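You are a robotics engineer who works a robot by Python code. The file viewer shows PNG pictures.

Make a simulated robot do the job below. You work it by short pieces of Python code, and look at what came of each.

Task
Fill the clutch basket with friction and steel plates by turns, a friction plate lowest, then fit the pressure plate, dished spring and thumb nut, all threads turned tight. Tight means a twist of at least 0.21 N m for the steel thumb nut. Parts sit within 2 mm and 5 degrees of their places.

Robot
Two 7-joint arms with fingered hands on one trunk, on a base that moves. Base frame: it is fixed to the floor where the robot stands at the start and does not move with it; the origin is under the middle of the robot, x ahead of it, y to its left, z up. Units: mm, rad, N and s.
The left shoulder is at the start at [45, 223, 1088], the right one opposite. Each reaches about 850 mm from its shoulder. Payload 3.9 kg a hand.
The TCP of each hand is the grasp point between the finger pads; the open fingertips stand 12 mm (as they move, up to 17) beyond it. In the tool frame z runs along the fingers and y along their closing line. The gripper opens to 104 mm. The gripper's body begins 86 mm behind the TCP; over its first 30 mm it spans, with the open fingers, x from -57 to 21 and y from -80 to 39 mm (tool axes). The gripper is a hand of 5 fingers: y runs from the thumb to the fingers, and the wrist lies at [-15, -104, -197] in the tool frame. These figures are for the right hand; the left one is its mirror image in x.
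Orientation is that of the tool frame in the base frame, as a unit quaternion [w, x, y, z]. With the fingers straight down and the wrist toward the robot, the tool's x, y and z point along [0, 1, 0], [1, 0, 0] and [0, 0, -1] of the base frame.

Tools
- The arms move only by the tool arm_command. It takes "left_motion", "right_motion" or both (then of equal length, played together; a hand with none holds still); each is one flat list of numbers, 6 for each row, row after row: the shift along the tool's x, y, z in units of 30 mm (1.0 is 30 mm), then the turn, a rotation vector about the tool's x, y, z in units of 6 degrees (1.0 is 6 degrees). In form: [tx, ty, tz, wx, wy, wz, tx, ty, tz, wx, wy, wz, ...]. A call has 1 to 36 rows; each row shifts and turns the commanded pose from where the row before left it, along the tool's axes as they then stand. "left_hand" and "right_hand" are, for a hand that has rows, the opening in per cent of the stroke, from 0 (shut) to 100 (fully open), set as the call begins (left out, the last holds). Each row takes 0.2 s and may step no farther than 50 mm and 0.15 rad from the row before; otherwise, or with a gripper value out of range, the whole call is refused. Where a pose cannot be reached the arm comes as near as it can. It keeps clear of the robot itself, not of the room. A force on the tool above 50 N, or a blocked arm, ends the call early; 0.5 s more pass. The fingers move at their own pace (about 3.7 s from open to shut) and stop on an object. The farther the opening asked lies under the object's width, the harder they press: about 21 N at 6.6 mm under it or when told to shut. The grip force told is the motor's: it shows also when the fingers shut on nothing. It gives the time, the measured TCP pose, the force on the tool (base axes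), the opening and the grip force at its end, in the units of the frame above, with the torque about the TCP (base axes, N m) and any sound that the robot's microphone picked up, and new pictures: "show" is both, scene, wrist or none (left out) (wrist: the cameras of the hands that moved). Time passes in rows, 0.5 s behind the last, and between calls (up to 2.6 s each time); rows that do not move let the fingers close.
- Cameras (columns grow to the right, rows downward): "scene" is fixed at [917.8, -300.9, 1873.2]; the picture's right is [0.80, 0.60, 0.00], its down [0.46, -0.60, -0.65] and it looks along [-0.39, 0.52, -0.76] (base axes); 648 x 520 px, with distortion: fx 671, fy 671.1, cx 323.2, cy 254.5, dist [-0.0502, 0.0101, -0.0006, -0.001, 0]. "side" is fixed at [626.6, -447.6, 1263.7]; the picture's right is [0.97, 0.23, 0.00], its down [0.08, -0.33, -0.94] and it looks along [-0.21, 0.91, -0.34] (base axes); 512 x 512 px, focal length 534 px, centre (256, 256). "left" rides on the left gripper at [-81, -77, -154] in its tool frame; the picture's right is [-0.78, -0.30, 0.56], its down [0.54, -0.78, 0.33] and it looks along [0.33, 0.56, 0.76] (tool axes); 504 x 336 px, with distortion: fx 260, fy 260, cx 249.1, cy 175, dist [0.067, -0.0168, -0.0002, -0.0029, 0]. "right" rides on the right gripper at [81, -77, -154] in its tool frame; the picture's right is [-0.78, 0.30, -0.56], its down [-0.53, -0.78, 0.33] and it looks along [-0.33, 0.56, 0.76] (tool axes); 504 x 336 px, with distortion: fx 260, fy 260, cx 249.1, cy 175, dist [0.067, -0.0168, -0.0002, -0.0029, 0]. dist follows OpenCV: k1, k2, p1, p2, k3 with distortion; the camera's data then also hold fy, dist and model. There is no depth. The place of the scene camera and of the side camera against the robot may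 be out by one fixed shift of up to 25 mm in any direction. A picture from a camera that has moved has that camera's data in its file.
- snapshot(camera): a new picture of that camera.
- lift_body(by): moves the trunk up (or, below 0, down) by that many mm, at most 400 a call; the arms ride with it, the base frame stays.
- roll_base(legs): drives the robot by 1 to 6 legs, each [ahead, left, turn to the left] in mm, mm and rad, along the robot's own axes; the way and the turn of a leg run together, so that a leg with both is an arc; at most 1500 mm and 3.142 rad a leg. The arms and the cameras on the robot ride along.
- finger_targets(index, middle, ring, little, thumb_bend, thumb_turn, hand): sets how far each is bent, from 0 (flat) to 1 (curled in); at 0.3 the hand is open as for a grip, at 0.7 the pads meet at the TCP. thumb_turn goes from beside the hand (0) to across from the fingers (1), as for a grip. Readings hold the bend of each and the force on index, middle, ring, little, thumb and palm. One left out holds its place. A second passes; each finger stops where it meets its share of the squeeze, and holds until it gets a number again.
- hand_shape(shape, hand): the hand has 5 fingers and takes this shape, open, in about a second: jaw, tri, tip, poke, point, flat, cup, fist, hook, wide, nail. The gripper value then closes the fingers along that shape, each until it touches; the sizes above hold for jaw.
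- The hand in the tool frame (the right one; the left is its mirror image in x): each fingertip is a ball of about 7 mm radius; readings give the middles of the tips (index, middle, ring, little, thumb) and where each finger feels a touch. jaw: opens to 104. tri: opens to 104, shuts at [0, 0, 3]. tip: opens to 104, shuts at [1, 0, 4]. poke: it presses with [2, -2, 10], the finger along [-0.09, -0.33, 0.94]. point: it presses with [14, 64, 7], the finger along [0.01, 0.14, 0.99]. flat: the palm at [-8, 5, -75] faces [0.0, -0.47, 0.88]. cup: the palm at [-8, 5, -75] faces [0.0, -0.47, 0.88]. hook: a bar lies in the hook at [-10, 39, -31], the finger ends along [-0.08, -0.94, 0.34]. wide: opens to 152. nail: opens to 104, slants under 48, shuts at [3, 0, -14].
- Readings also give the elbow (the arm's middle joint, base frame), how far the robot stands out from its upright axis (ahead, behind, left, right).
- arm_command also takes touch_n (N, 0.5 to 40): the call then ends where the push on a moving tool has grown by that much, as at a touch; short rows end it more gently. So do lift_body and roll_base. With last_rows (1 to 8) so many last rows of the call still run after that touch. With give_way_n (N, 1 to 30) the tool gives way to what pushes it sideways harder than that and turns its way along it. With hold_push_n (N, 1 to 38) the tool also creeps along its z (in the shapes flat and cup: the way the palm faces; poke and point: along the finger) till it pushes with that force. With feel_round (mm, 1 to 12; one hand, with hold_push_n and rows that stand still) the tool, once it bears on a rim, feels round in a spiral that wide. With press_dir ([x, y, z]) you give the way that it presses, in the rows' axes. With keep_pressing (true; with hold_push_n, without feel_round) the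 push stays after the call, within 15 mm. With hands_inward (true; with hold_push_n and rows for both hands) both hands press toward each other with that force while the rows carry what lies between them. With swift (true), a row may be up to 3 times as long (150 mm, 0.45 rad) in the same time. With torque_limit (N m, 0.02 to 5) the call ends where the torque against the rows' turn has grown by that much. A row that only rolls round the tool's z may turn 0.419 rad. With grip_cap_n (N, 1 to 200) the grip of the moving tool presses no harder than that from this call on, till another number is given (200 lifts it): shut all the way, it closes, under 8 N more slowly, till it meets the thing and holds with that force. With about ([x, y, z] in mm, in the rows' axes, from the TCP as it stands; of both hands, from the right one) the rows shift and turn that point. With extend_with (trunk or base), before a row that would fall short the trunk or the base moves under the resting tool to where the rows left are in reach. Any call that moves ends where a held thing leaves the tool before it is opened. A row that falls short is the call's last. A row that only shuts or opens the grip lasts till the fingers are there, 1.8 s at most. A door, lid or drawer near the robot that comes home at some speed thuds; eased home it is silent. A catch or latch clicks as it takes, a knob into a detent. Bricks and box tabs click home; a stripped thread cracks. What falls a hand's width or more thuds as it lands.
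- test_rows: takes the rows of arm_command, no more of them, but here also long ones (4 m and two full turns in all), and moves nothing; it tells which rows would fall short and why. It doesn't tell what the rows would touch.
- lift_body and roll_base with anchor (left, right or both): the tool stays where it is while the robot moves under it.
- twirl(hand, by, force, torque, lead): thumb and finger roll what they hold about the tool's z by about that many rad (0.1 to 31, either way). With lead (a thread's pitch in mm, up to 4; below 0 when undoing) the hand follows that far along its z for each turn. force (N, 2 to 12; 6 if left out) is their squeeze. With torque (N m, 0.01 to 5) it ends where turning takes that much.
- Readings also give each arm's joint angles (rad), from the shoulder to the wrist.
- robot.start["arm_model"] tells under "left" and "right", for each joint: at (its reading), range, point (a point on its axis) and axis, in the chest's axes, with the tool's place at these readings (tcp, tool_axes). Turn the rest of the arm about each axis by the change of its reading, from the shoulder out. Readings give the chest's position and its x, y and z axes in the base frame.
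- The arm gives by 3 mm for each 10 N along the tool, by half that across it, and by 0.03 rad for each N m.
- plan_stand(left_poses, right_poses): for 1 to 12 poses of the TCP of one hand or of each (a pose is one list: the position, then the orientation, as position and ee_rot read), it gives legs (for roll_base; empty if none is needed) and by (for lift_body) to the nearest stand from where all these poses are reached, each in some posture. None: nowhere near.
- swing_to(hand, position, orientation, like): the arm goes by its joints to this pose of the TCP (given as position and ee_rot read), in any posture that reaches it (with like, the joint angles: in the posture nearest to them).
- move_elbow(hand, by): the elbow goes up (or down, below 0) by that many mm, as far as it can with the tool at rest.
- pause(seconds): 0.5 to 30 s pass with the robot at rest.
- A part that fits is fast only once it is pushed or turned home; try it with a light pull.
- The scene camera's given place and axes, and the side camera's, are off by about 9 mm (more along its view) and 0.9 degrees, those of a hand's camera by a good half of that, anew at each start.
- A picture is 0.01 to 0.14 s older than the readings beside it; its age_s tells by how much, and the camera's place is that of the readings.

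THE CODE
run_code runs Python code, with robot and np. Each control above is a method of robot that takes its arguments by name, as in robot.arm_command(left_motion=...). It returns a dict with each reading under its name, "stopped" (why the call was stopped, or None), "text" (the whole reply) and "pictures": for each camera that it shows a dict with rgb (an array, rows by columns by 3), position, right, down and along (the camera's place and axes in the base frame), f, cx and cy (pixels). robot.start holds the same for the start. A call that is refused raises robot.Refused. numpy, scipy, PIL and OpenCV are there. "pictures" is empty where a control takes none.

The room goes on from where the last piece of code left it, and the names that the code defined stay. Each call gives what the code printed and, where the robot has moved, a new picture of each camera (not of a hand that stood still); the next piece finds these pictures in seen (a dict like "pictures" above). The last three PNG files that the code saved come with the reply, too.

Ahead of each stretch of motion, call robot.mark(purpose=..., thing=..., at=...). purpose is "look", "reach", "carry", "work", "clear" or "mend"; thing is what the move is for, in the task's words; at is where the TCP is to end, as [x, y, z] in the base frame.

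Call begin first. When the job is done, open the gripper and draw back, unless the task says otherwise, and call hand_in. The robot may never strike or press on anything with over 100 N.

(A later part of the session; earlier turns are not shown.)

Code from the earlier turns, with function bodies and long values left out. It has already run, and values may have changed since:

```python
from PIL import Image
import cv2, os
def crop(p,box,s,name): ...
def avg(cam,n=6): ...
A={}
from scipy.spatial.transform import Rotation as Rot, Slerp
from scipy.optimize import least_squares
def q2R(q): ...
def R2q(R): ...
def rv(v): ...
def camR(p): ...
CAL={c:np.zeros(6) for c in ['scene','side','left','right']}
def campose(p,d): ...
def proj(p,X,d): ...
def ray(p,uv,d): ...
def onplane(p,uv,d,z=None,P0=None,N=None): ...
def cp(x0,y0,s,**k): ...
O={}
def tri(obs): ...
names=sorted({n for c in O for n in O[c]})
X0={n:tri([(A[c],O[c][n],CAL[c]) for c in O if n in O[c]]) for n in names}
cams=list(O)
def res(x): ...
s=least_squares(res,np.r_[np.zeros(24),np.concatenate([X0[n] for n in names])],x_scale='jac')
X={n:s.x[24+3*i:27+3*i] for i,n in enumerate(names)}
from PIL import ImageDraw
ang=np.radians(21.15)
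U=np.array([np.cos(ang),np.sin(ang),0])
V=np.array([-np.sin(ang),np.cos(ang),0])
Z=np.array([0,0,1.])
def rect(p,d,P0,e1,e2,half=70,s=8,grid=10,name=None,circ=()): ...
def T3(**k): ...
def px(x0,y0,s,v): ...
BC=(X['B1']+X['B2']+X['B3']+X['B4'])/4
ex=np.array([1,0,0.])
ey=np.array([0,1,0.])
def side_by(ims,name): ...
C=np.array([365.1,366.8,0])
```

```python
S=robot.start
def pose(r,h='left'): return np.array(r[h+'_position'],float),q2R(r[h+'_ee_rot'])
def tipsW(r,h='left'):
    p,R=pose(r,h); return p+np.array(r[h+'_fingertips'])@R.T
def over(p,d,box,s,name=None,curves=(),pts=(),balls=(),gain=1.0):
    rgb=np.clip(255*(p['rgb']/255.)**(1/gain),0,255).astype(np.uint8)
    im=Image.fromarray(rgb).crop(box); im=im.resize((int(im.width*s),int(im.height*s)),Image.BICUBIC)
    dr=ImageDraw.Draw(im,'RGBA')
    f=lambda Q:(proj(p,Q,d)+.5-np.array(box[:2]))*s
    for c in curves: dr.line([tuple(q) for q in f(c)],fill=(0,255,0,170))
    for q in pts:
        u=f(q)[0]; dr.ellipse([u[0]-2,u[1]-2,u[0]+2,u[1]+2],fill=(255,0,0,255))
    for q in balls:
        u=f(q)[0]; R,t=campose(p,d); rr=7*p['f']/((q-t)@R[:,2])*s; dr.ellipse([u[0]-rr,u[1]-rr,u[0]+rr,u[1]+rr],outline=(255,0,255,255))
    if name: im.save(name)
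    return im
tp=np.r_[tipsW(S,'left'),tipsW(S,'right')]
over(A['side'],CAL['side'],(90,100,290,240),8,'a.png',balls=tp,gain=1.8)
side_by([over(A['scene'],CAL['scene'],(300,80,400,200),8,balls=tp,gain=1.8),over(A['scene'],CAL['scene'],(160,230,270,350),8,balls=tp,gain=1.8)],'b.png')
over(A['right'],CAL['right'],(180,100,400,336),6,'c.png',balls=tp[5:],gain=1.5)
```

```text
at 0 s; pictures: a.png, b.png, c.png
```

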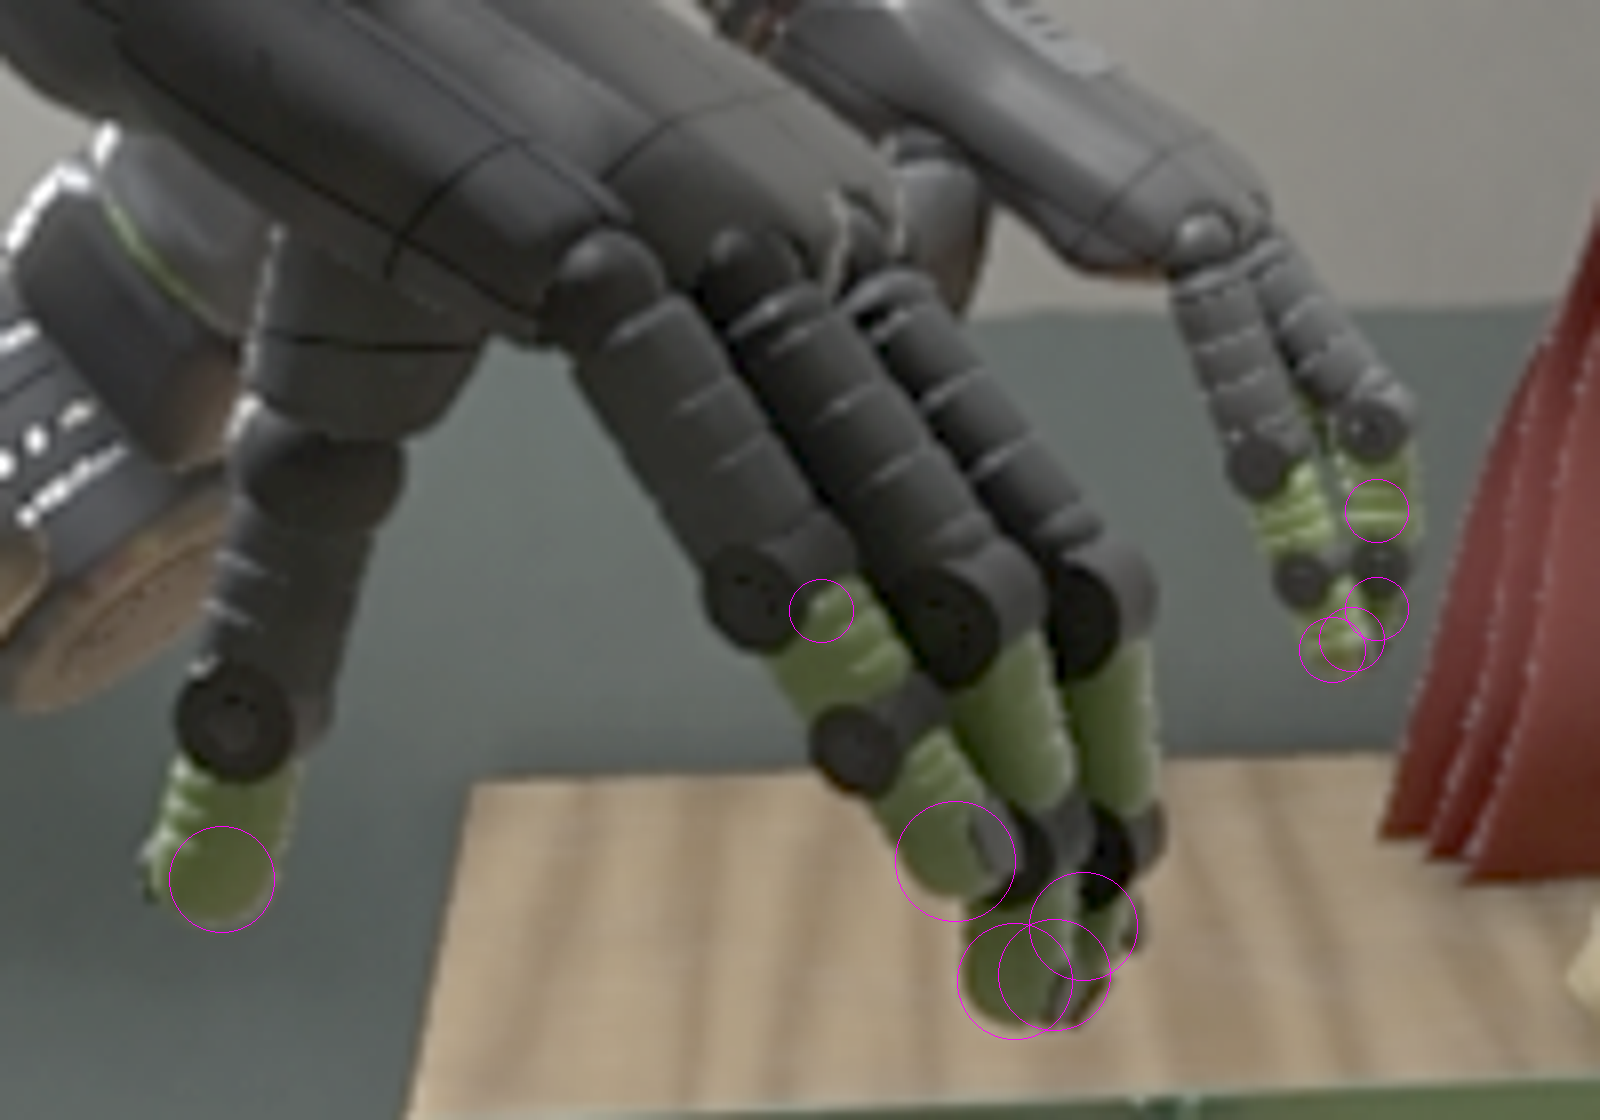

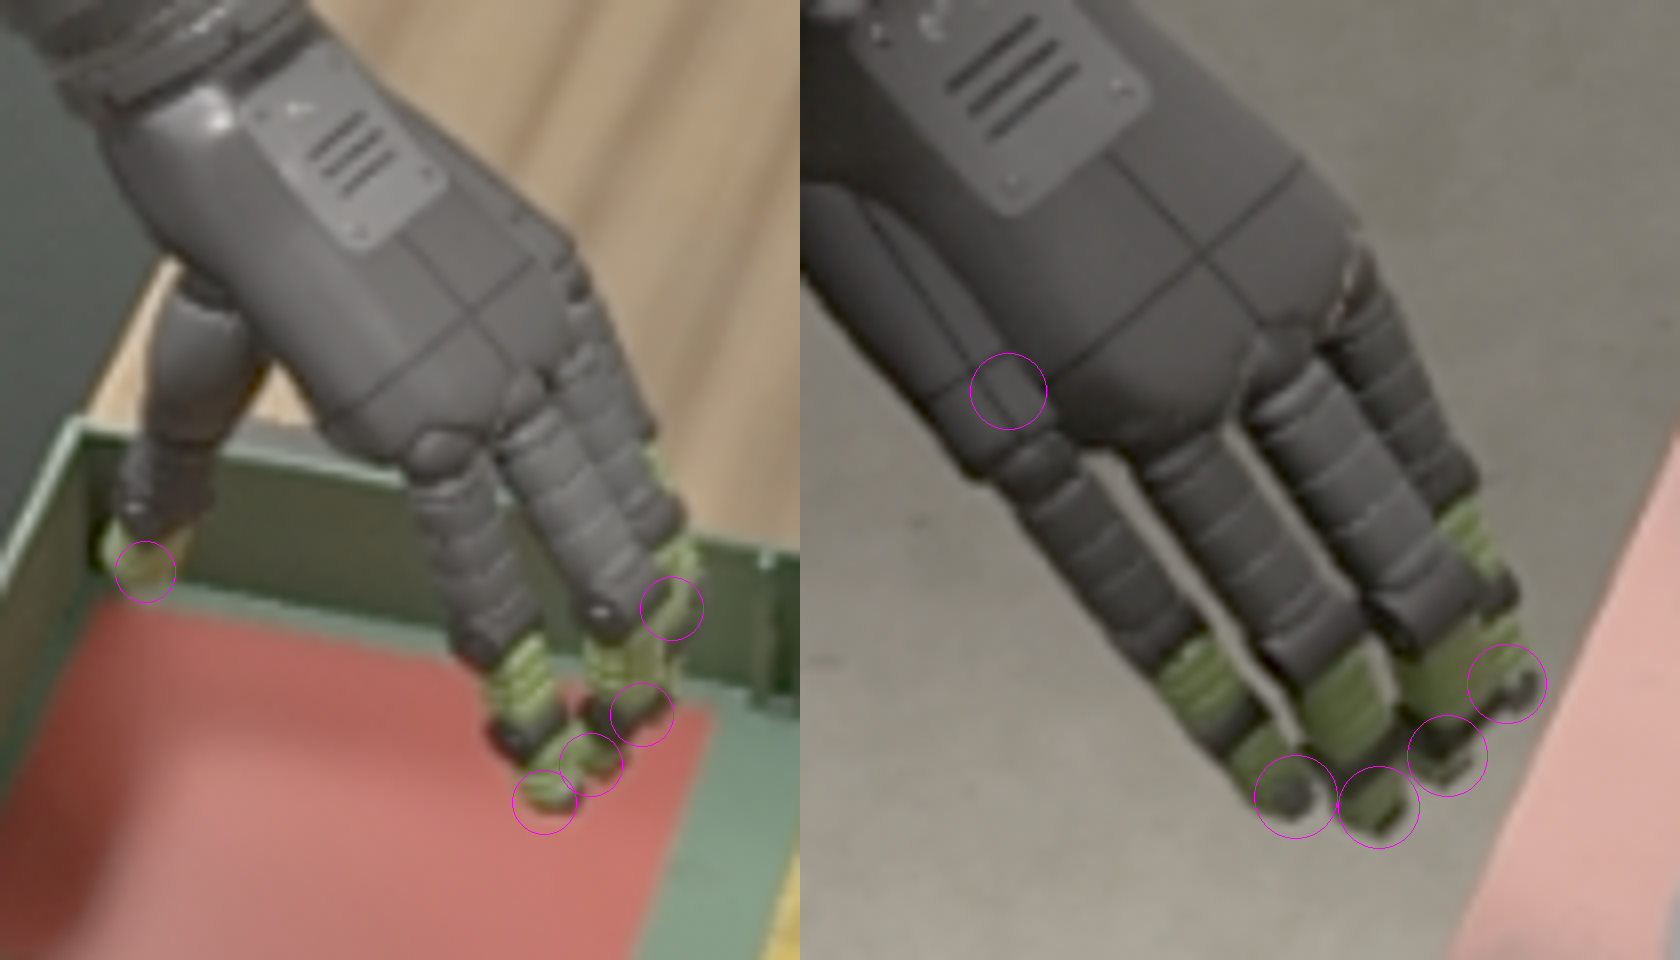

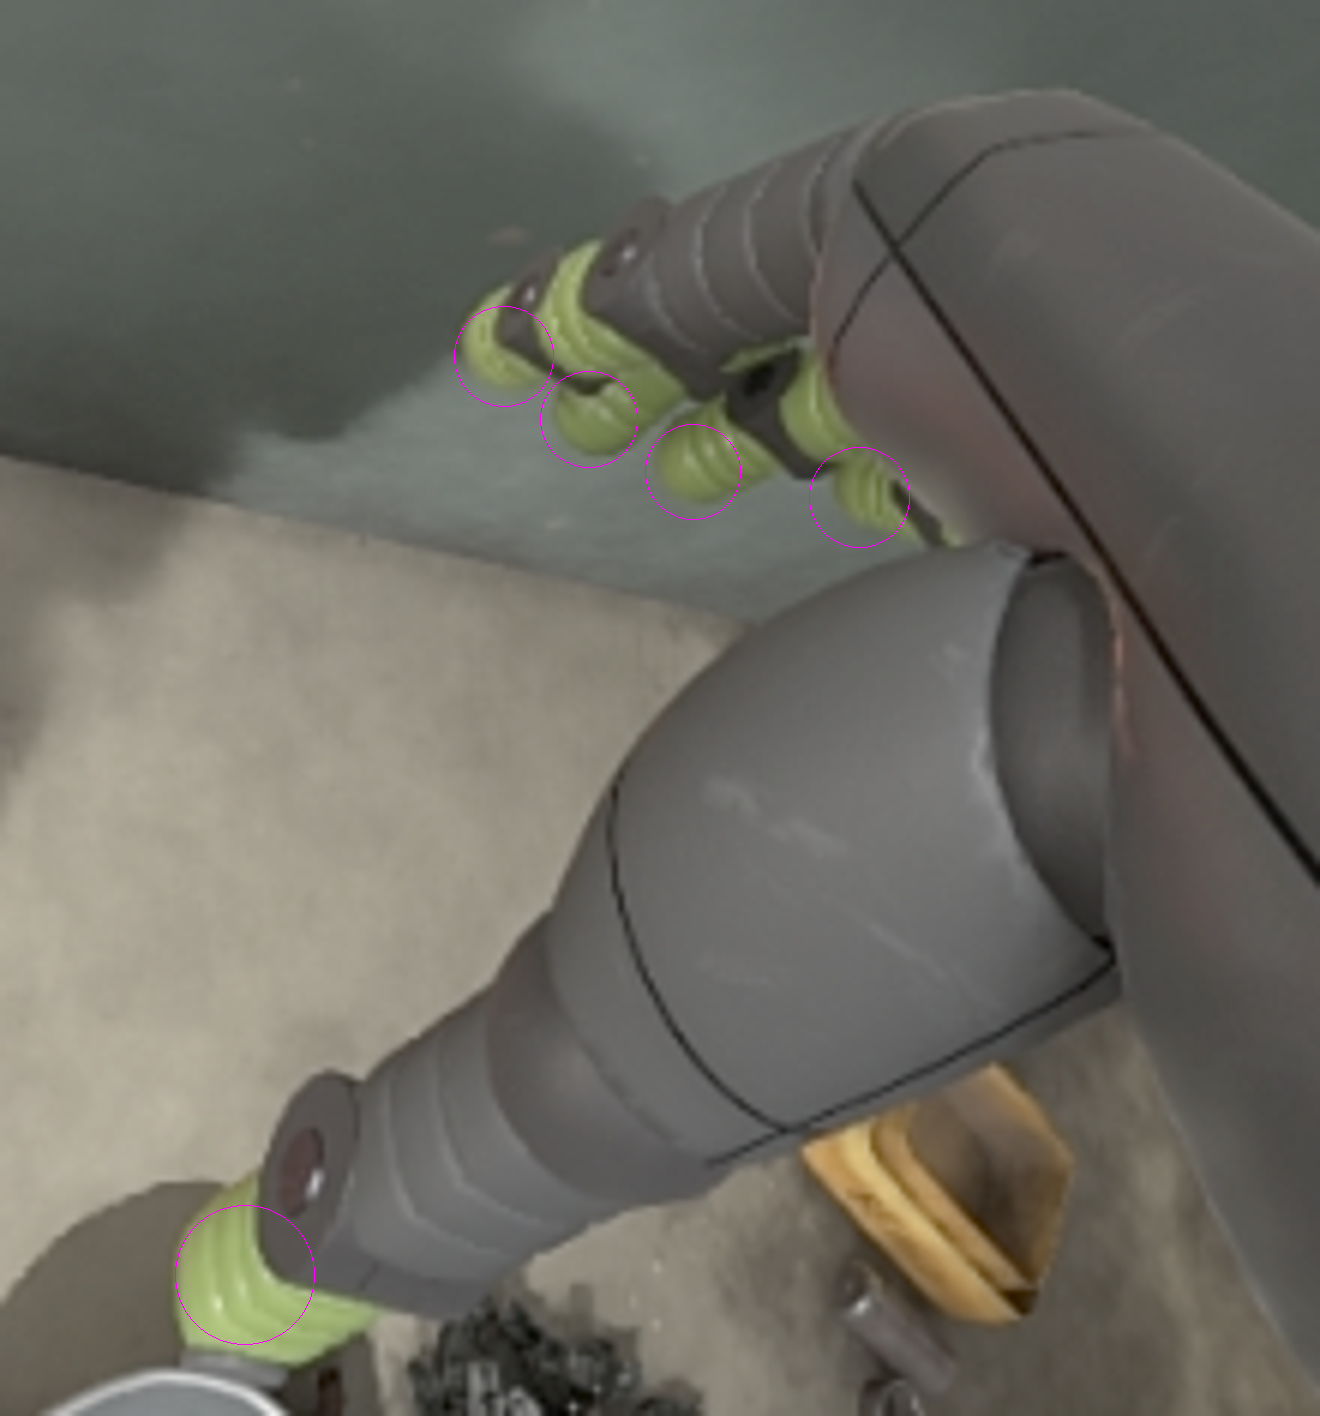

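```python
def path_rows(p,R,wps,step=30.,astep=0.11,ease=True):
    # wps: list of (p,R); smooth polyline -> rows
    P=[p]+[np.array(w[0],float) for w in wps]; Rs=[R]+[w[1] for w in wps]
    L=[max(np.linalg.norm(P[i+1]-P[i])/step,np.linalg.norm(Rot.from_matrix(Rs[i].T@Rs[i+1]).as_rotvec())/astep,1e-6) for i in range(len(wps))]
    T=np.r_[0,np.cumsum(L)]; n=max(1,int(np.ceil(T[-1])))
    if ease and n>=3:
        w=np.r_[0.45,np.ones(n-1),0.6,0.25]
    else: w=np.ones(n)
    ts=np.minimum(np.cumsum(w)/w.sum()*T[-1],T[-1])
    sl=Slerp(T,Rot.from_matrix(np.array(Rs)))
    return [(np.array([np.interp(t,T,[q[k] for q in P]) for k in range(3)]),sl(t).as_matrix()) for t in ts]
def to_rows(p,R,poses):
    rows=[]
    for q,Q in poses:
        rows+=list(R.T@(q-p)/30)+list(np.degrees(Rot.from_matrix(R.T@Q).as_rotvec())/6); p,R=q,Q
    return [float(x) for x in rows]
def Rpick(th):
    t=np.radians(th); z=U*np.cos(t)-Z*np.sin(t); y=V; return np.array([np.cross(y,z),y,z]).T
def Rplace(th,yaw):
    return rv(Z*(np.radians(yaw)-ang-np.pi/2))@rv(V*np.pi/2)@Rpick(th)
AM=S['arm_model']
def fk(q,h='left',r=S):
    m=AM[h]; R=np.eye(3);t=np.zeros(3);pts=[]
    for i in range(7):
        a=np.array(m['axis'][i]);c=np.array(m['point'][i]); pts.append(R@c+t)
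        Ri=rv(a*(q[i]-m['at'][i])); t=t+R@(c-Ri@c); R=R@Ri
    Cc=np.array(r['chest axes']).T; c0=np.array(r['chest position'])
    return Cc@(R@np.array(m['tcp'])+t)+c0, Cc@R@np.array(m['tool_axes']).T, np.array(pts)@Cc.T+c0
def ik(p,R,q0,h='left',r=S):
    rg=np.array(AM[h]['range'])
    def f(q):
        a,b,_=fk(q,h,r); return np.r_[a-p,200*Rot.from_matrix(R.T@b).as_rotvec(),0.5*(q-q0)]
    s=least_squares(f,np.clip(q0,rg[:,0]+.03,rg[:,1]-.03),bounds=(rg[:,0]+.02,rg[:,1]-.02)); return s.x,np.linalg.norm(s.fun[:6])
p0,R0=pose(S); q0=np.array(S['left_joint angles'])
print(fk(q0)[:2])
def simik(p,R,q,wps,r=S):
    for w in wps:
        em=0
        for a,b in path_rows(p,R,[w]): q,e=ik(a,b,q,r=r); em=max(em,e)
        p,R=w; pts=fk(q,r=r)[2]; print(q,round(em,1),'elbow',pts[3].round(),'wrist',pts[5].round())
    return q
F1=702.4*U+212.5*V+864*Z; S1=718.3*U+67.5*V+860*Z; S3=S1+64*U
for th in (25,):
  for yaw in (-8.3,51.7,111.7):
    print(th,yaw)
    w=[(F1-40*U+40*Z,Rpick(th)),(F1,Rpick(th)),(F1+60*Z,Rpick(th)),(C+890*Z,Rplace(th,yaw)),(C+845*Z,Rplace(th,yaw)),(S1,Rpick(th)),(S3,Rpick(th))]
    simik(p0,R0,q0,w)
    print(robot.test_rows(left_motion=to_rows(p0,R0,w))['text'])
```

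```text
(array([ 381.443,  435.479, 1073.114]), array([[ 0.001,  1.   ,  0.   ],
       [ 1.   , -0.001,  0.   ],
       [-0.   ,  0.   , -1.   ]]))
25 -8.3
[ 0.45   0.317 -0.073  1.97  -0.717 -1.587  2.148] 0.0 elbow [164. 324. 799.] wrist [406. 273. 974.]
[ 0.48   0.314 -0.081  1.762 -0.725 -1.452  2.265] 0.0 elbow [173. 322. 802.] wrist [443. 287. 934.]
[ 0.58   0.327 -0.071  1.837 -0.686 -1.557  2.128] 0.0 elbow [200. 327. 817.] wrist [443. 287. 994.]
[-1.132  1.587  1.213  2.493  0.83  -1.373  0.73 ] 10.0 elbow [  69.  550. 1088.] wrist [ 264.  318. 1079.]
[-1.132  1.602  0.989  2.493  0.609 -1.289  0.852] 8.6 elbow [  74.  550. 1085.] wrist [ 258.  316. 1031.]
[-1.132  2.546  0.903  1.497  0.976 -1.433  2.982] 106.7 elbow [ 314.  394. 1163.] wrist [ 531.  222. 1039.]
[-1.132  2.546  0.844  1.366  0.974 -1.24   2.982] 105.3 elbow [ 314.  394. 1162.] wrist [ 555.  259. 1037.]
left hand would fall short: row 4, 5 (row 4: joint 4 at its end (1 is at the shoulder); short by 25.0 mm and 0.227 rad; another posture of the arm reaches the last pose; with extend_with the robot looks for a place from which the rows are in reach)
left fingertips at the last pose, as now bent (base frame): [[688.0, 401.0, 866.0], [682.0, 400.0, 850.0], [672.0, 397.0, 837.0], [651.0, 385.0, 831.0], [727.0, 291.0, 861.0]]
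25 51.7
[ 0.45   0.317 -0.073  1.97  -0.717 -1.587  2.148] 0.0 elbow [164. 324. 799.] wrist [406. 273. 974.]
[ 0.48   0.314 -0.081  1.762 -0.725 -1.452  2.265] 0.0 elbow [173. 322. 802.] wrist [443. 287. 934.]
[ 0.58   0.327 -0.071  1.837 -0.686 -1.557  2.128] 0.0 elbow [200. 327. 817.] wrist [443. 287. 994.]
[ 0.635 -0.21   0.195  2.24  -1.177 -1.987 -0.28 ] 0.0 elbow [220. 158. 817.] wrist [ 355.  242. 1075.]
[ 0.506 -0.238  0.215  2.222 -1.104 -1.89  -0.154] 0.0 elbow [183. 150. 798.] wrist [ 355.  242. 1030.]
[ 0.681 -0.343  0.211  1.461 -1.374 -1.131  2.221] 0.0 elbow [226. 117. 835.] wrist [511. 158. 930.]
[ 0.868 -0.241  0.253  1.152 -1.369 -1.106  2.342] 0.0 elbow [276. 150. 866.] wrist [570. 181. 930.]
every row is in reach
left fingertips at the last pose, as now bent (base frame): [[688.0, 401.0, 866.0], [682.0, 400.0, 850.0], [672.0, 397.0, 837.0], [651.0, 385.0, 831.0], [727.0, 291.0, 861.0]]
25 111.7
[ 0.45   0.317 -0.073  1.97  -0.717 -1.587  2.148] 0.0 elbow [164. 324. 799.] wrist [406. 273. 974.]
[ 0.48   0.314 -0.081  1.762 -0.725 -1.452  2.265] 0.0 elbow [173. 322. 802.] wrist [443. 287. 934.]
[ 0.58   0.327 -0.071  1.837 -0.686 -1.557  2.128] 0.0 elbow [200. 327. 817.] wrist [443. 287. 994.]
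[ 1.031 -0.381  0.675  1.765 -1.82  -1.987  0.45 ] 7.1 elbow [298. 112. 910.] wrist [ 469.  301. 1075.]
[ 0.928 -0.381  0.669  1.751 -1.715 -1.987  0.553] 5.8 elbow [278. 112. 885.] wrist [ 469.  298. 1030.]
[ 0.671 -0.29   0.144  1.461 -1.319 -1.188  2.235] 3.5 elbow [226. 132. 829.] wrist [511. 158. 930.]
[ 0.859 -0.201  0.185  1.152 -1.31  -1.148  2.353] 0.0 elbow [276. 161. 862.] wrist [570. 181. 930.]
left hand would fall short: row 4, 5, 6 (row 4: the arm would meet the robot's body; short by 22.0 mm and 0.14 rad; another posture of the arm reaches the last pose; with extend_with the robot looks for a place from which the rows are in reach)
left fingertips at the last pose, as now bent (base frame): [[688.0, 401.0, 866.0], [682.0, 400.0, 850.0], [672.0, 397.0, 837.0], [651.0, 385.0, 831.0], [727.0, 290.0, 861.0]]
at 0 s; pictures: scene, side
```

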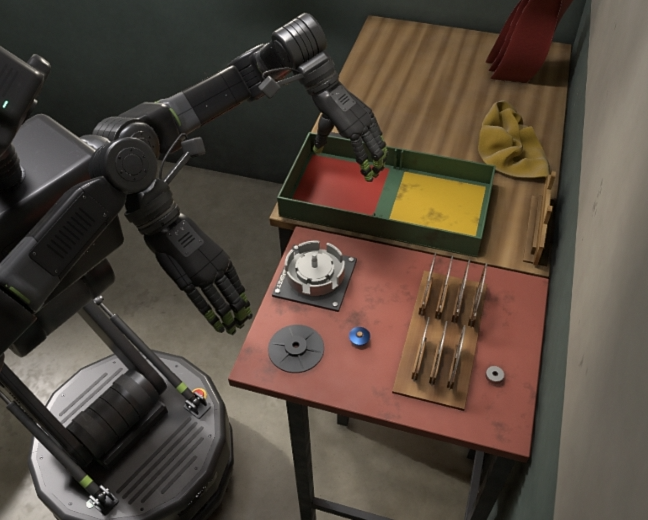

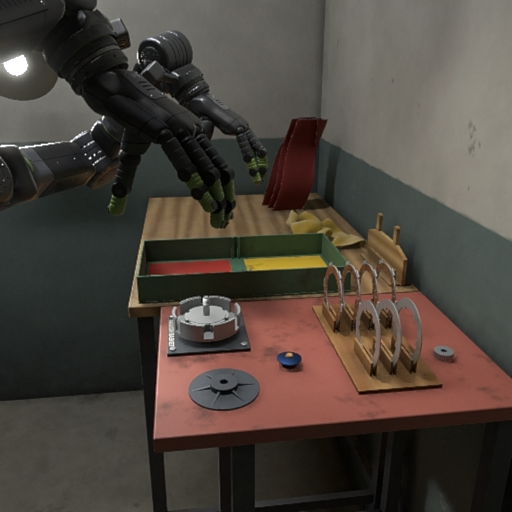

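```python
def postures(p,R,r,h='left',n=40,seed=0):
    rg=np.array(AM[h]['range']); rng=np.random.default_rng(seed); out=[]
    for i in range(n):
        q=np.array([rng.uniform(-.5,1.8),rng.uniform(0,1.8),rng.uniform(-1.3,1.3),1.7,rng.uniform(-1.8,1.8),-1.4,rng.uniform(-2.5,2.5)])
        q,e=ik(p,R,q,h,r)
        if e<0.5 and q[5]<0: out.append(np.r_[fk(q,h,r)[2][3],q])
    out=np.array(sorted(out,key=lambda a:a[1]+a[2])); return out
Rdown=lambda yaw: rv(Z*np.radians(yaw))@np.array([[0,1,0],[1,0,0],[0,0,-1.]])
for lift in (100,170):
    r=dict(S); r['chest position']=np.array(S['chest position'])+lift*Z
    for nm,(p,R) in dict(F1=(F1,Rpick(25)),F4=(F1+96*U,Rpick(25)),S3=(S3,Rpick(25)),P0=(C+845*Z,Rplace(25,-8.3)),P1=(C+845*Z,Rplace(25,51.7)),P2=(C+845*Z,Rplace(25,111.7))).items():
        o=postures(p,R,r,n=24); print(lift,nm,len(o))
        if len(o): print(o[np.linspace(0,len(o)-1,4).astype(int)].round(2))
print(robot.plan_stand(left_poses=[list(p)+R2q(R) for p,R in [(F1,Rpick(25)),(F1+96*U,Rpick(25)),(S3,Rpick(25)),(C+845*Z,Rplace(25,51.7)),(X['nut'],Rdown(15)),(C+870*Z,Rdown(15))]])['text'])
```

```text
100 F1 22
[[ 196.2   112.99  917.52    0.58   -0.38    0.71    1.56   -1.3    -0.61    2.07]
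 [ 160.54  192.24  881.57    0.43   -0.11    0.33    1.56   -1.11   -0.92    2.24]
 [ 153.44  373.63  916.67    0.44    0.5    -0.38    1.56   -0.63   -1.44    2.7 ]
 [ 240.31  461.66 1076.      1.18    0.88   -1.65    1.56    0.08   -1.64   -2.89]]
100 F4 21
[[ 268.49  175.27  951.89    0.84   -0.19    0.76    1.09   -1.54   -0.61    2.34]
 [ 239.78  246.07  924.28    0.7     0.06    0.26    1.09   -1.14   -0.9     2.44]
 [ 230.88  343.02  945.11    0.72    0.4    -0.35    1.09   -0.68   -1.2     2.7 ]
 [ 285.38  418.22 1079.71    1.28    0.7    -1.71    1.09    0.17   -1.36   -2.96]]
100 S3 22
[[ 272.76  137.29  967.24    0.87   -0.29    0.51    0.88   -1.73   -0.9     2.68]
 [ 268.74  205.    948.04    0.81   -0.05   -0.06    0.88   -1.19   -1.17    2.71]
 [ 282.37  268.56  965.57    0.89    0.17   -0.6     0.88   -0.71   -1.38    2.87]
 [ 338.42  313.85 1072.77    1.34    0.34   -1.81    0.88    0.3    -1.48   -2.93]]
100 P0 20
[[  81.11  111.97  880.32    0.19   -0.38    0.64    2.37   -0.06   -1.47   -1.1 ]
 [ -10.27  317.9   877.75   -0.12    0.28    0.24    2.37    0.11   -1.45   -0.31]
 [ -11.22  437.23  944.91   -0.19    0.71    0.05    2.37    0.18   -1.38    0.15]
 [ 101.73  544.42 1155.42    1.25    1.43   -1.79    2.37    0.2    -1.19    1.09]]
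100 P1 21
[[ 122.5   107.05  890.02    0.32   -0.38    0.34    2.1    -1.04   -1.55    0.04]
 [ 106.14  184.85  866.94    0.25   -0.13    0.15    2.1    -0.89   -1.79    0.21]
 [ 101.12  267.12  866.83    0.23    0.14   -0.03    2.1    -0.68   -1.99    0.42]
 [ 224.08  492.96 1137.14    1.45    1.03   -1.84    2.1     0.8    -1.88    1.92]]
100 P2 21
[[ 241.07  112.83  948.32    0.76   -0.38    0.7     1.65   -1.51   -1.92    0.8 ]
 [ 238.78  117.58  944.34    0.75   -0.36    0.67    1.65   -1.49   -1.94    0.8 ]
 [ 234.3   127.49  936.82    0.72   -0.33    0.62    1.65   -1.45   -1.99    0.81]
 [ 248.08  474.97 1135.13    1.46    0.94   -1.74    1.65    1.45   -1.99    2.56]]
170 F1 22
[[ 187.09  131.42  975.92    0.54   -0.32    0.73    1.35   -1.53   -0.54    2.42]
 [ 140.83  283.09  949.15    0.36    0.19   -0.04    1.35   -0.98   -1.1     2.67]
 [ 357.97  151.39 1190.81    1.53   -0.25    2.55    1.35    1.39   -0.68   -1.78]
 [ 251.53  434.96 1116.14    1.11    0.76   -1.73    1.35    0.06   -1.54   -2.76]]
170 F4 20
[[ 259.68  215.11 1009.33    0.79   -0.06    0.62    0.82   -1.67   -0.66    2.73]
 [ 241.31  271.92  999.03    0.71    0.15    0.09    0.82   -1.18   -0.89    2.78]
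 [ 241.79  329.46 1017.41    0.75    0.36   -0.45    0.82   -0.74   -1.08    2.94]
 [ 296.22  377.93 1114.54    1.19    0.55   -1.79    0.82    0.17   -1.22   -2.84]]
170 S3 4
[[ 317.54  257.92 1078.3     1.1     0.17   -1.44    0.49   -0.07   -1.29   -2.98]
 [ 317.54  257.93 1078.31    1.1     0.17   -1.44    0.49   -0.07   -1.29   -2.98]
 [ 322.25  258.4  1085.81    1.14    0.17   -1.59    0.49    0.07   -1.29   -2.94]
 [ 330.47  255.81 1099.36    1.21    0.16   -1.88    0.49    0.32   -1.28   -2.87]]
170 P0 20
[[  40.11  111.82  948.23    0.05   -0.38    0.63    2.21    0.02   -1.21   -1.08]
 [ -36.43  276.08  943.49   -0.19    0.15    0.24    2.21    0.04   -1.19   -0.4 ]
 [ -25.98  433.4  1015.39   -0.24    0.7    -0.08    2.21    0.04   -1.16    0.25]
 [ 132.84  533.72 1200.12    1.19    1.3    -1.94    2.21    0.01   -1.14    1.27]]
170 P1 21
[[  94.21  107.68  953.76    0.22   -0.38    0.38    1.96   -1.     -1.39    0.21]
 [  76.15  172.01  934.36    0.16   -0.17    0.19    1.96   -0.87   -1.59    0.35]
 [  84.1   357.92  960.59    0.19    0.44   -0.29    1.96   -0.34   -1.97    0.9 ]
 [ 234.96  477.83 1176.96    1.32    0.95   -1.9     1.96    0.7    -1.76    1.98]]
170 P2 21
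[[ 227.13  113.87 1007.04    0.71   -0.38    0.78    1.51   -1.43   -1.8     0.97]
 [ 219.52  126.16  996.76    0.66   -0.34    0.7     1.51   -1.36   -1.87    0.98]
 [ 205.51  153.88  979.48    0.59   -0.24    0.54    1.51   -1.23   -1.99    1.02]
 [ 250.57  459.83 1161.75    1.27    0.87   -1.67    1.51    1.33   -1.9     2.52]]
legs: [[75.0, 0.0, 0.0]]
by: -200.0
at 0 s; pictures: scene, side
```

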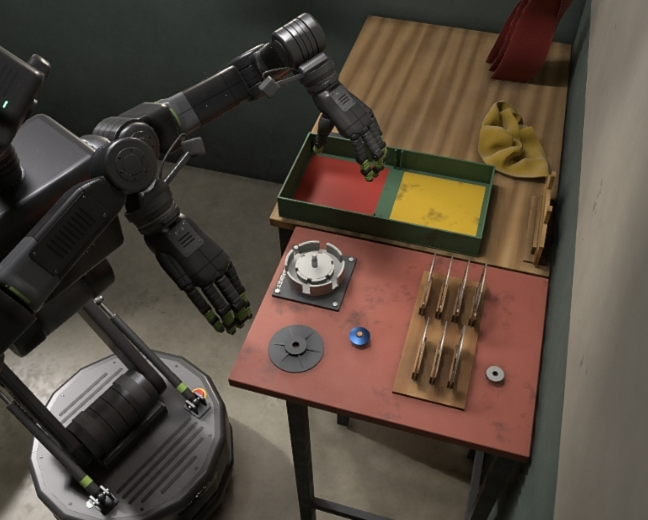

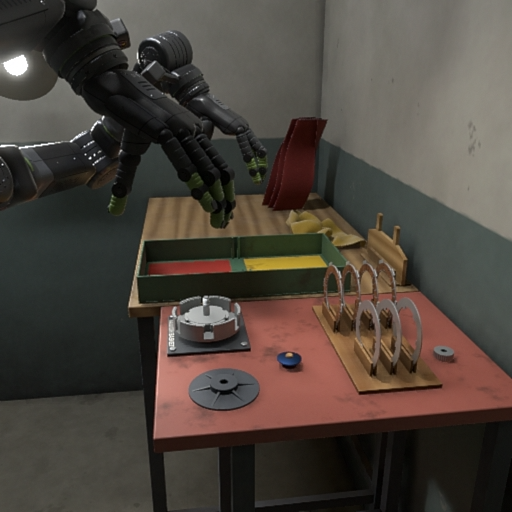

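```python
def show(r,h='left'):
    print('t',r['clock'],'stop',r['stopped'])
    for k in ['position','ee_rot','wrist_force','ft_torque','gripper_width','finger_force','bend','finger forces','fingertips','joint angles','elbow']: print(' ',k,r.get(h+'_'+k))
    for k in r:
        if k not in S and k!='pictures': print('  *',k,r[k])
robot.mark(purpose='reach',thing='friction plate',at=[float(x) for x in F1])
r=robot.lift_body(by=110); print(r['text'])
r=robot.finger_targets(index=0.2,middle=0.2,ring=0.22,little=0.28,thumb_bend=0.2,hand='left'); show(r); cur=r
```

```text
clock: 1.9
left_position: [381.3, 439.3, 1181.0]
left_ee_rot: [0.0, 0.707, 0.707, -0.003]
left_wrist_force: [-0.1, -0.2, 0.4]
left_ft_torque: [-0.02, -0.03, -0.03]
left_gripper_width: 103.5
left_finger_force: 0.1
left_shape: jaw
left_bend: [0.3, 0.3, 0.3, 0.3, 0.3, 0.97]
left_finger forces: [0.0, 0.1, 0.0, 0.1, 0.0, 0.0]
left_fingertips: [[-6.5, 58.3, 2.4], [10.8, 58.8, 3.7], [28.0, 60.5, 0.3], [43.1, 57.1, -18.5], [0.5, -58.9, 1.7]]
left_joint angles: [0.377, 1.719, 0.126, 1.944, 1.648, -1.367, 0.394]
left_elbow: [15.6, 547.7, 1259.1]
right_position: [432.1, 58.8, 1225.1]
right_ee_rot: [0.001, 0.707, 0.707, 0.002]
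right_wrist_force: [0.3, 1.2, 0.0]
right_ft_torque: [-0.01, -0.02, 0.01]
right_gripper_width: 103.6
right_finger_force: 0.0
right_shape: jaw
right_bend: [0.3, 0.3, 0.3, 0.3, 0.3, 0.97]
right_finger forces: [0.1, 0.0, 0.1, 0.0, 0.0, 0.0]
right_fingertips: [[6.4, 57.9, 2.1], [-10.7, 59.0, 3.6], [-27.7, 59.0, -0.5], [-42.6, 56.6, -19.3], [-0.2, -59.3, 2.2]]
right_joint angles: [2.077, 0.159, -1.421, 1.625, -1.726, 1.698, -1.695]
right_elbow: [304.0, -254.1, 1360.5]
trunk travel left (down, up): [-318.0, 73.0]
robot x, y, heading: [0.6, 1.5, 0.001]
stands out: [509.0, 356.0, 618.0, 310.0]
chest position: [-23.0, 2.4, 1204.8]
chest axes: [[0.9998, -0.0001, -0.0211], [0.0, 1.0, -0.0025], [0.0211, 0.0025, 0.9998]]
t 3.8 stop None
  position [380.8, 437.2, 1183.1]
  ee_rot [0.0, 0.707, 0.707, -0.002]
  wrist_force [-0.5, 0.0, 1.0]
  ft_torque [0.03, 0.01, -0.01]
  gripper_width 125.1
  finger_force 0.1
  bend [0.21, 0.2, 0.22, 0.28, 0.21, 0.97]
  finger forces [0.1, 0.1, 0.1, 0.1, 0.1, 0.0]
  fingertips [[-7.7, 71.4, -3.2], [11.2, 76.3, 0.1], [27.5, 70.2, -3.5], [44.3, 59.1, -19.9], [0.8, -66.3, -0.5]]
  joint angles [0.367, 1.731, 0.134, 1.944, 1.656, -1.361, 0.398]
  elbow [16.2, 545.3, 1262.2]
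  * left_mean force [0.2, -0.15, -0.05]
  * right_mean force [0.02, 0.13, 0.08]
at 4 s; pictures: scene, right, left, side
```

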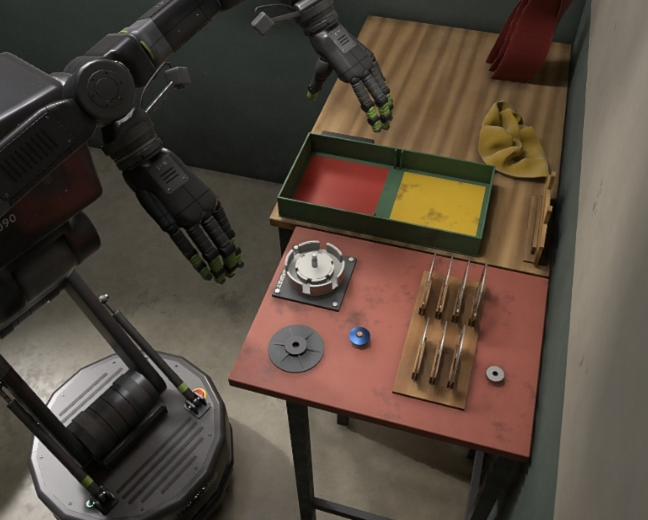

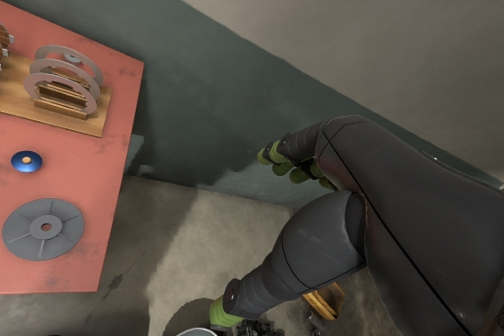

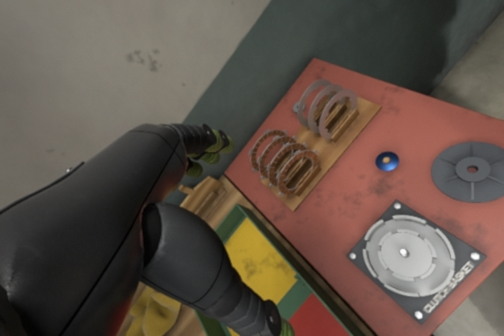

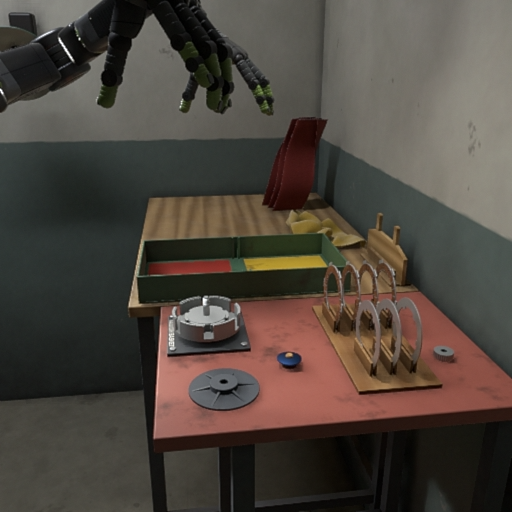

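```python
VIEWS={'L0':A['left'],'R0':A['right'],'L1':seen['left'],'R1':seen['right']}
def unit(v): return v/np.linalg.norm(v)
def gripframe(I,T,th):
    I=np.array(I,float);T=np.array(T,float); gy=unit(I-T); t=np.radians(th)
    n=np.array([-np.sin(t),0,np.cos(t)]); n=unit(n-gy*(n@gy))
    return (I+T)/2+0.5*gy, np.array([np.cross(gy,n),gy,n]).T
RW_pick=np.array([-Z,V,U]).T
def RW_place(yaw):
    y=np.array([np.cos(np.radians(yaw)),np.sin(np.radians(yaw)),0]); return np.array([np.cross(y,-Z),y,-Z]).T
def toolpose(c,RW,G):
    R=RW@G[1].T; return c-R@G[0],R
TH=22
GF=gripframe((-7.4,68,-1.6),(0.7,-64,0.3),TH); GS=gripframe((-6.8,61.5,1.2),(0.5,-59,1.7),TH)
p0,R0=pose(cur)
for yaw in (-8.3,51.7,111.7):
    w=[toolpose(F1-40*U+20*Z,RW_pick,GF),toolpose(F1,RW_pick,GF),toolpose(F1+50*Z,RW_pick,GF),toolpose(C+900*Z,RW_place(yaw),GF),toolpose(C+840*Z,RW_place(yaw),GF),toolpose(C+900*Z,RW_place(yaw),GF),toolpose(S1-40*U+20*Z,RW_pick,GS),toolpose(S1,RW_pick,GS),toolpose(S3,RW_pick,GS),toolpose(F1+96*U,RW_pick,GF)]
    print(yaw); simik(p0,R0,np.array(cur['left_joint angles']),w,cur)
    print(robot.test_rows(left_motion=to_rows(p0,R0,w))['text'])
```

```text
-8.3
[ 0.249  0.003  0.148  1.599 -1.027 -1.062  2.423] 0.0 elbow [109. 227. 890.] wrist [403. 271. 947.]
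[ 0.357  0.04   0.15   1.38  -1.061 -1.003  2.528] 0.0 elbow [142. 239. 902.] wrist [441. 286. 927.]
[ 0.383  0.035  0.157  1.511 -0.99  -1.078  2.368] 0.0 elbow [150. 237. 906.] wrist [441. 286. 977.]
[-0.038  1.166 -0.227  2.35   0.396 -1.368  0.622] 0.0 elbow [  27.  522. 1070.] wrist [ 252.  319. 1088.]
[-0.1    1.076 -0.315  2.243  0.228 -1.252  0.632] 0.0 elbow [  15.  508. 1042.] wrist [ 252.  319. 1028.]
[-0.038  1.166 -0.228  2.35   0.396 -1.368  0.622] 0.0 elbow [  27.  522. 1071.] wrist [ 252.  319. 1088.]
[ 0.463 -0.074 -0.168  1.273 -1.166 -1.314  2.69 ] 0.0 elbow [173. 195. 918.] wrist [470. 140. 944.]
[ 0.59  -0.053 -0.155  1.012 -1.167 -1.241  2.815] 0.0 elbow [209. 202. 940.] wrist [508. 155. 924.]
[ 0.876 -0.135  0.242  0.525 -1.568 -1.014  2.982] 1.6 elbow [ 274.  183. 1006.] wrist [566. 179. 925.]
[ 0.724  0.022  0.383  0.829 -1.377 -0.78   2.693] 0.0 elbow [242. 237. 967.] wrist [530. 320. 927.]
every row is in reach
left fingertips at the last pose, as now bent (base frame): [[643.0, 551.0, 866.0], [639.0, 553.0, 847.0], [632.0, 542.0, 833.0], [617.0, 524.0, 825.0], [694.0, 421.0, 865.0]]
51.7
[ 0.249  0.003  0.148  1.599 -1.027 -1.062  2.423] 0.0 elbow [109. 227. 890.] wrist [403. 271. 947.]
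[ 0.357  0.04   0.15   1.38  -1.061 -1.003  2.528] 0.0 elbow [142. 239. 902.] wrist [441. 286. 927.]
[ 0.383  0.035  0.157  1.511 -0.99  -1.078  2.368] 0.0 elbow [150. 237. 906.] wrist [441. 286. 977.]
[ 0.278  0.018  0.064  2.079 -0.809 -1.987  0.294] 0.0 elbow [118. 230. 893.] wrist [ 350.  245. 1088.]
[ 0.17  -0.005  0.078  1.985 -0.771 -1.831  0.433] 0.0 elbow [ 84. 222. 884.] wrist [ 350.  245. 1028.]
[ 0.278  0.018  0.064  2.079 -0.809 -1.987  0.294] 0.0 elbow [118. 230. 893.] wrist [ 350.  245. 1088.]
[ 0.454 -0.22   0.043  1.273 -1.352 -1.163  2.639] 0.0 elbow [168. 152. 923.] wrist [470. 140. 944.]
[ 0.584 -0.166  0.058  1.012 -1.361 -1.125  2.776] 0.0 elbow [205. 170. 942.] wrist [508. 155. 924.]
[ 0.876 -0.135  0.242  0.525 -1.568 -1.014  2.982] 1.6 elbow [ 274.  183. 1006.] wrist [566. 179. 925.]
[ 0.724  0.022  0.384  0.829 -1.378 -0.78   2.693] 0.0 elbow [242. 237. 967.] wrist [530. 320. 927.]
every row is in reach
left fingertips at the last pose, as now bent (base frame): [[643.0, 551.0, 866.0], [639.0, 553.0, 847.0], [632.0, 542.0, 833.0], [617.0, 524.0, 825.0], [694.0, 421.0, 865.0]]
111.7
[ 0.249  0.003  0.148  1.599 -1.027 -1.062  2.423] 0.0 elbow [109. 227. 890.] wrist [403. 271. 947.]
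[ 0.357  0.04   0.15   1.38  -1.061 -1.003  2.528] 0.0 elbow [142. 239. 902.] wrist [441. 286. 927.]
[ 0.383  0.035  0.157  1.511 -0.99  -1.078  2.368] 0.0 elbow [150. 237. 906.] wrist [441. 286. 977.]
[ 0.759 -0.36   0.675  1.603 -1.557 -1.987  0.844] 0.0 elbow [237. 119. 985.] wrist [ 463.  293. 1088.]
[ 0.692 -0.362  0.725  1.514 -1.466 -1.905  0.987] 0.0 elbow [221. 119. 970.] wrist [ 463.  293. 1028.]
[ 0.761 -0.362  0.678  1.603 -1.56  -1.984  0.844] 0.0 elbow [237. 118. 986.] wrist [ 463.  293. 1088.]
[ 0.457 -0.263  0.105  1.273 -1.407 -1.118  2.629] 0.0 elbow [168. 140. 926.] wrist [470. 140. 944.]
[ 0.587 -0.198  0.121  1.012 -1.418 -1.09   2.769] 0.0 elbow [205. 161. 944.] wrist [508. 155. 924.]
[ 0.876 -0.135  0.243  0.525 -1.569 -1.013  2.982] 1.6 elbow [ 274.  183. 1006.] wrist [566. 179. 925.]
[ 0.724  0.021  0.385  0.829 -1.379 -0.78   2.693] 0.0 elbow [242. 237. 967.] wrist [530. 320. 927.]
left hand would fall short: row 4, 5, 6, 7, 8 (row 4: the arm would meet the robot's body; short by 25.0 mm and 0.175 rad; another posture of the arm reaches the last pose; with extend_with the robot looks for a place from which the rows are in reach)
left fingertips at the last pose, as now bent (base frame): [[643.0, 551.0, 866.0], [639.0, 553.0, 847.0], [632.0, 542.0, 833.0], [617.0, 524.0, 825.0], [694.0, 421.0, 865.0]]
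at 4 s; pictures: scene, side
```

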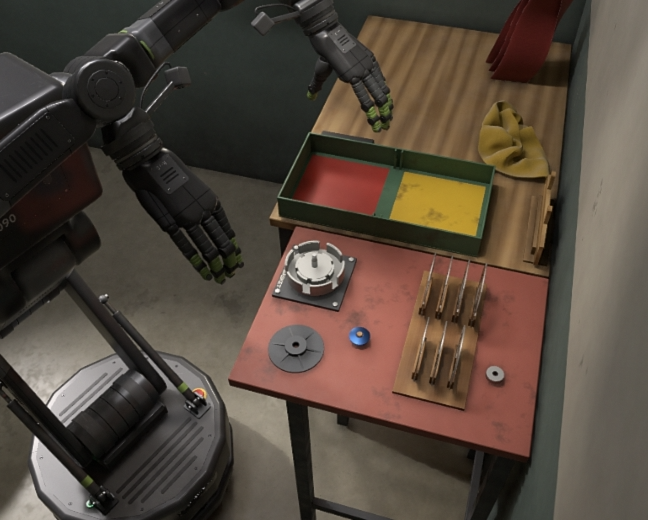

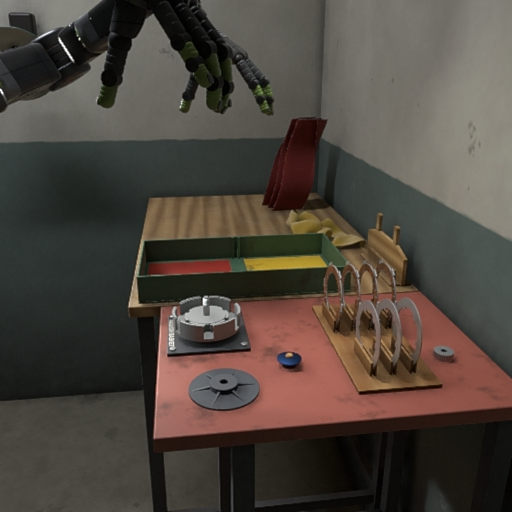

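```python
CMD={'left':pose(cur)}
def go(wps,h='left',step=30.,astep=0.11,ease=True,frm=None,hold=0,**kw):
    global cur
    p,R=frm if frm is not None else CMD[h]
    poses=path_rows(p,R,wps,step,astep,ease)+[wps[-1]]*hold
    assert len(poses)<=36,len(poses)
    r=robot.arm_command(**{h+'_motion':to_rows(p,R,poses)},**kw); cur=r
    CMD[h]=(np.array(wps[-1][0],float),wps[-1][1])
    a,b=pose(r,h)
    print('t',r['clock'],'stop',r['stopped'],'pos',a,'err',a-CMD[h][0],'deg',np.degrees(Rot.from_matrix(b@CMD[h][1].T).as_rotvec()).round(2),'F',r.get(h+'_mean force',r[h+'_wrist_force']),'elbow',r[h+'_elbow'])
    for k in r:
        if k not in S and 'mean' not in k: print('  *',k,r[k])
    if r['stopped']: CMD[h]=(a,b)
    return r
def mark(pu,th,at): robot.mark(purpose=pu,thing=th,at=[float(x) for x in at])
w=toolpose(F1-45*U+20*Z,RW_pick,GF)
mark('reach','friction plate',w[0])
r=go([w],step=32,astep=0.12); show(r)
```

```text
t 8.9 stop None pos [539.4 431.8 881.6] err [ 2.566 -0.827  0.819] deg [ 0.32 -0.09  0.19] F [0.4, -0.2, -1.0] elbow [105.5, 288.9, 895.2]
  * left joints allow a turn about the tool's z of [3.491, -3.84]
t 8.9 stop None
  position [539.4, 431.8, 881.6]
  ee_rot [0.555, -0.173, 0.81, 0.083]
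  wrist_force [0.4, -0.2, -1.0]
  ft_torque [0.01, 0.02, -0.03]
  gripper_width 125.2
  finger_force 0.1
  bend [0.21, 0.2, 0.22, 0.28, 0.19, 0.98]
  finger forces [0.1, 0.1, 0.1, 0.0, 0.1, 0.0]
  fingertips [[-7.7, 71.4, -3.2], [11.2, 76.3, 0.1], [28.5, 69.9, -5.0], [44.3, 59.1, -19.9], [0.6, -67.1, -2.1]]
  joint angles [0.234, 0.201, -0.068, 1.618, -0.897, -1.253, 2.557]
  elbow [105.5, 288.9, 895.2]
  * left joints allow a turn about the tool's z of [3.491, -3.84]
at 9 s; pictures: scene, left, side
```

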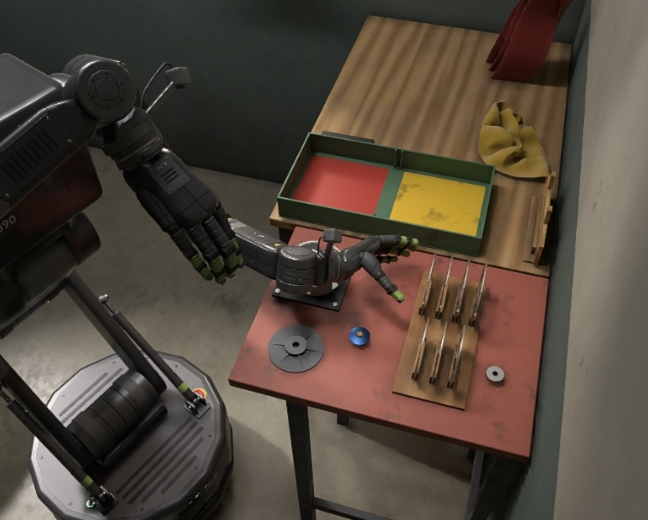

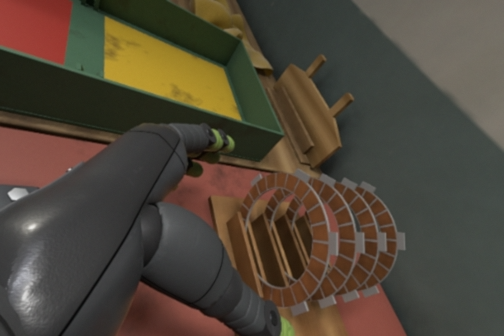

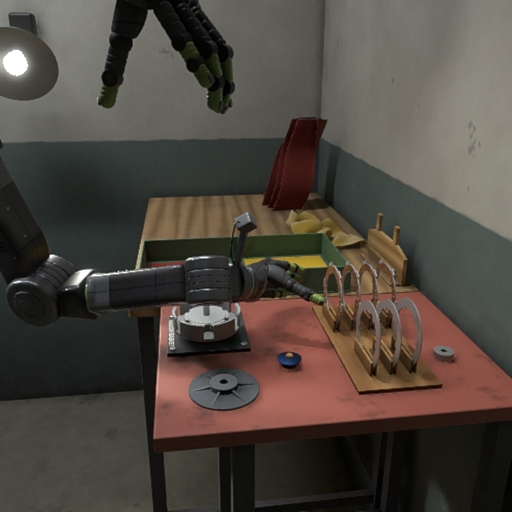

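```python
Lc,rs=avg('left',4); VIEWS['L2']=Lc
print(rs.keys(), Lc['position'], seen['left']['position'])
# camera -> tool transform
_p,_R=pose(S); CT_R=_R.T@camR(A['left']); CT_p=_R.T@(A['left']['position']-_p); print(CT_p,CT_R)
def toolfromcam(p):
    R=camR(p)@CT_R.T; return p['position']-R@CT_p,R
print(toolfromcam(Lc)[0],CMD['left'][0])
rect(Lc,CAL['left'],F1-1.5*U,-V,Z,70,9,name='a.png')
over(Lc,CAL['left'],(190,100,420,336),6,'b.png',pts=[X['R4'],X['T3']],balls=tipsW(cur),gain=1.3)
sc,_=avg('scene',4); sd,_=avg('side',4)
side_by([over(sc,CAL['scene'],(370,220,470,340),8,balls=tipsW(cur),gain=1.5),over(sd,CAL['side'],(260,240,360,360),8,balls=tipsW(cur),gain=1.6)],'c.png')
```

```text
dict_keys(['stopped', 'text', 'taken', 'pictures']) [ 461.4  327.4 1018.7] [ 461.4  327.4 1018.7]
[ -81.24   -76.5   -155.271] [[-0.775  0.535  0.336]
 [-0.296 -0.777  0.555]
 [ 0.558  0.331  0.761]]
[541.874 433.684 881.628] [536.834 432.627 880.781]
at 9 s; pictures: a.png, b.png, c.png
```

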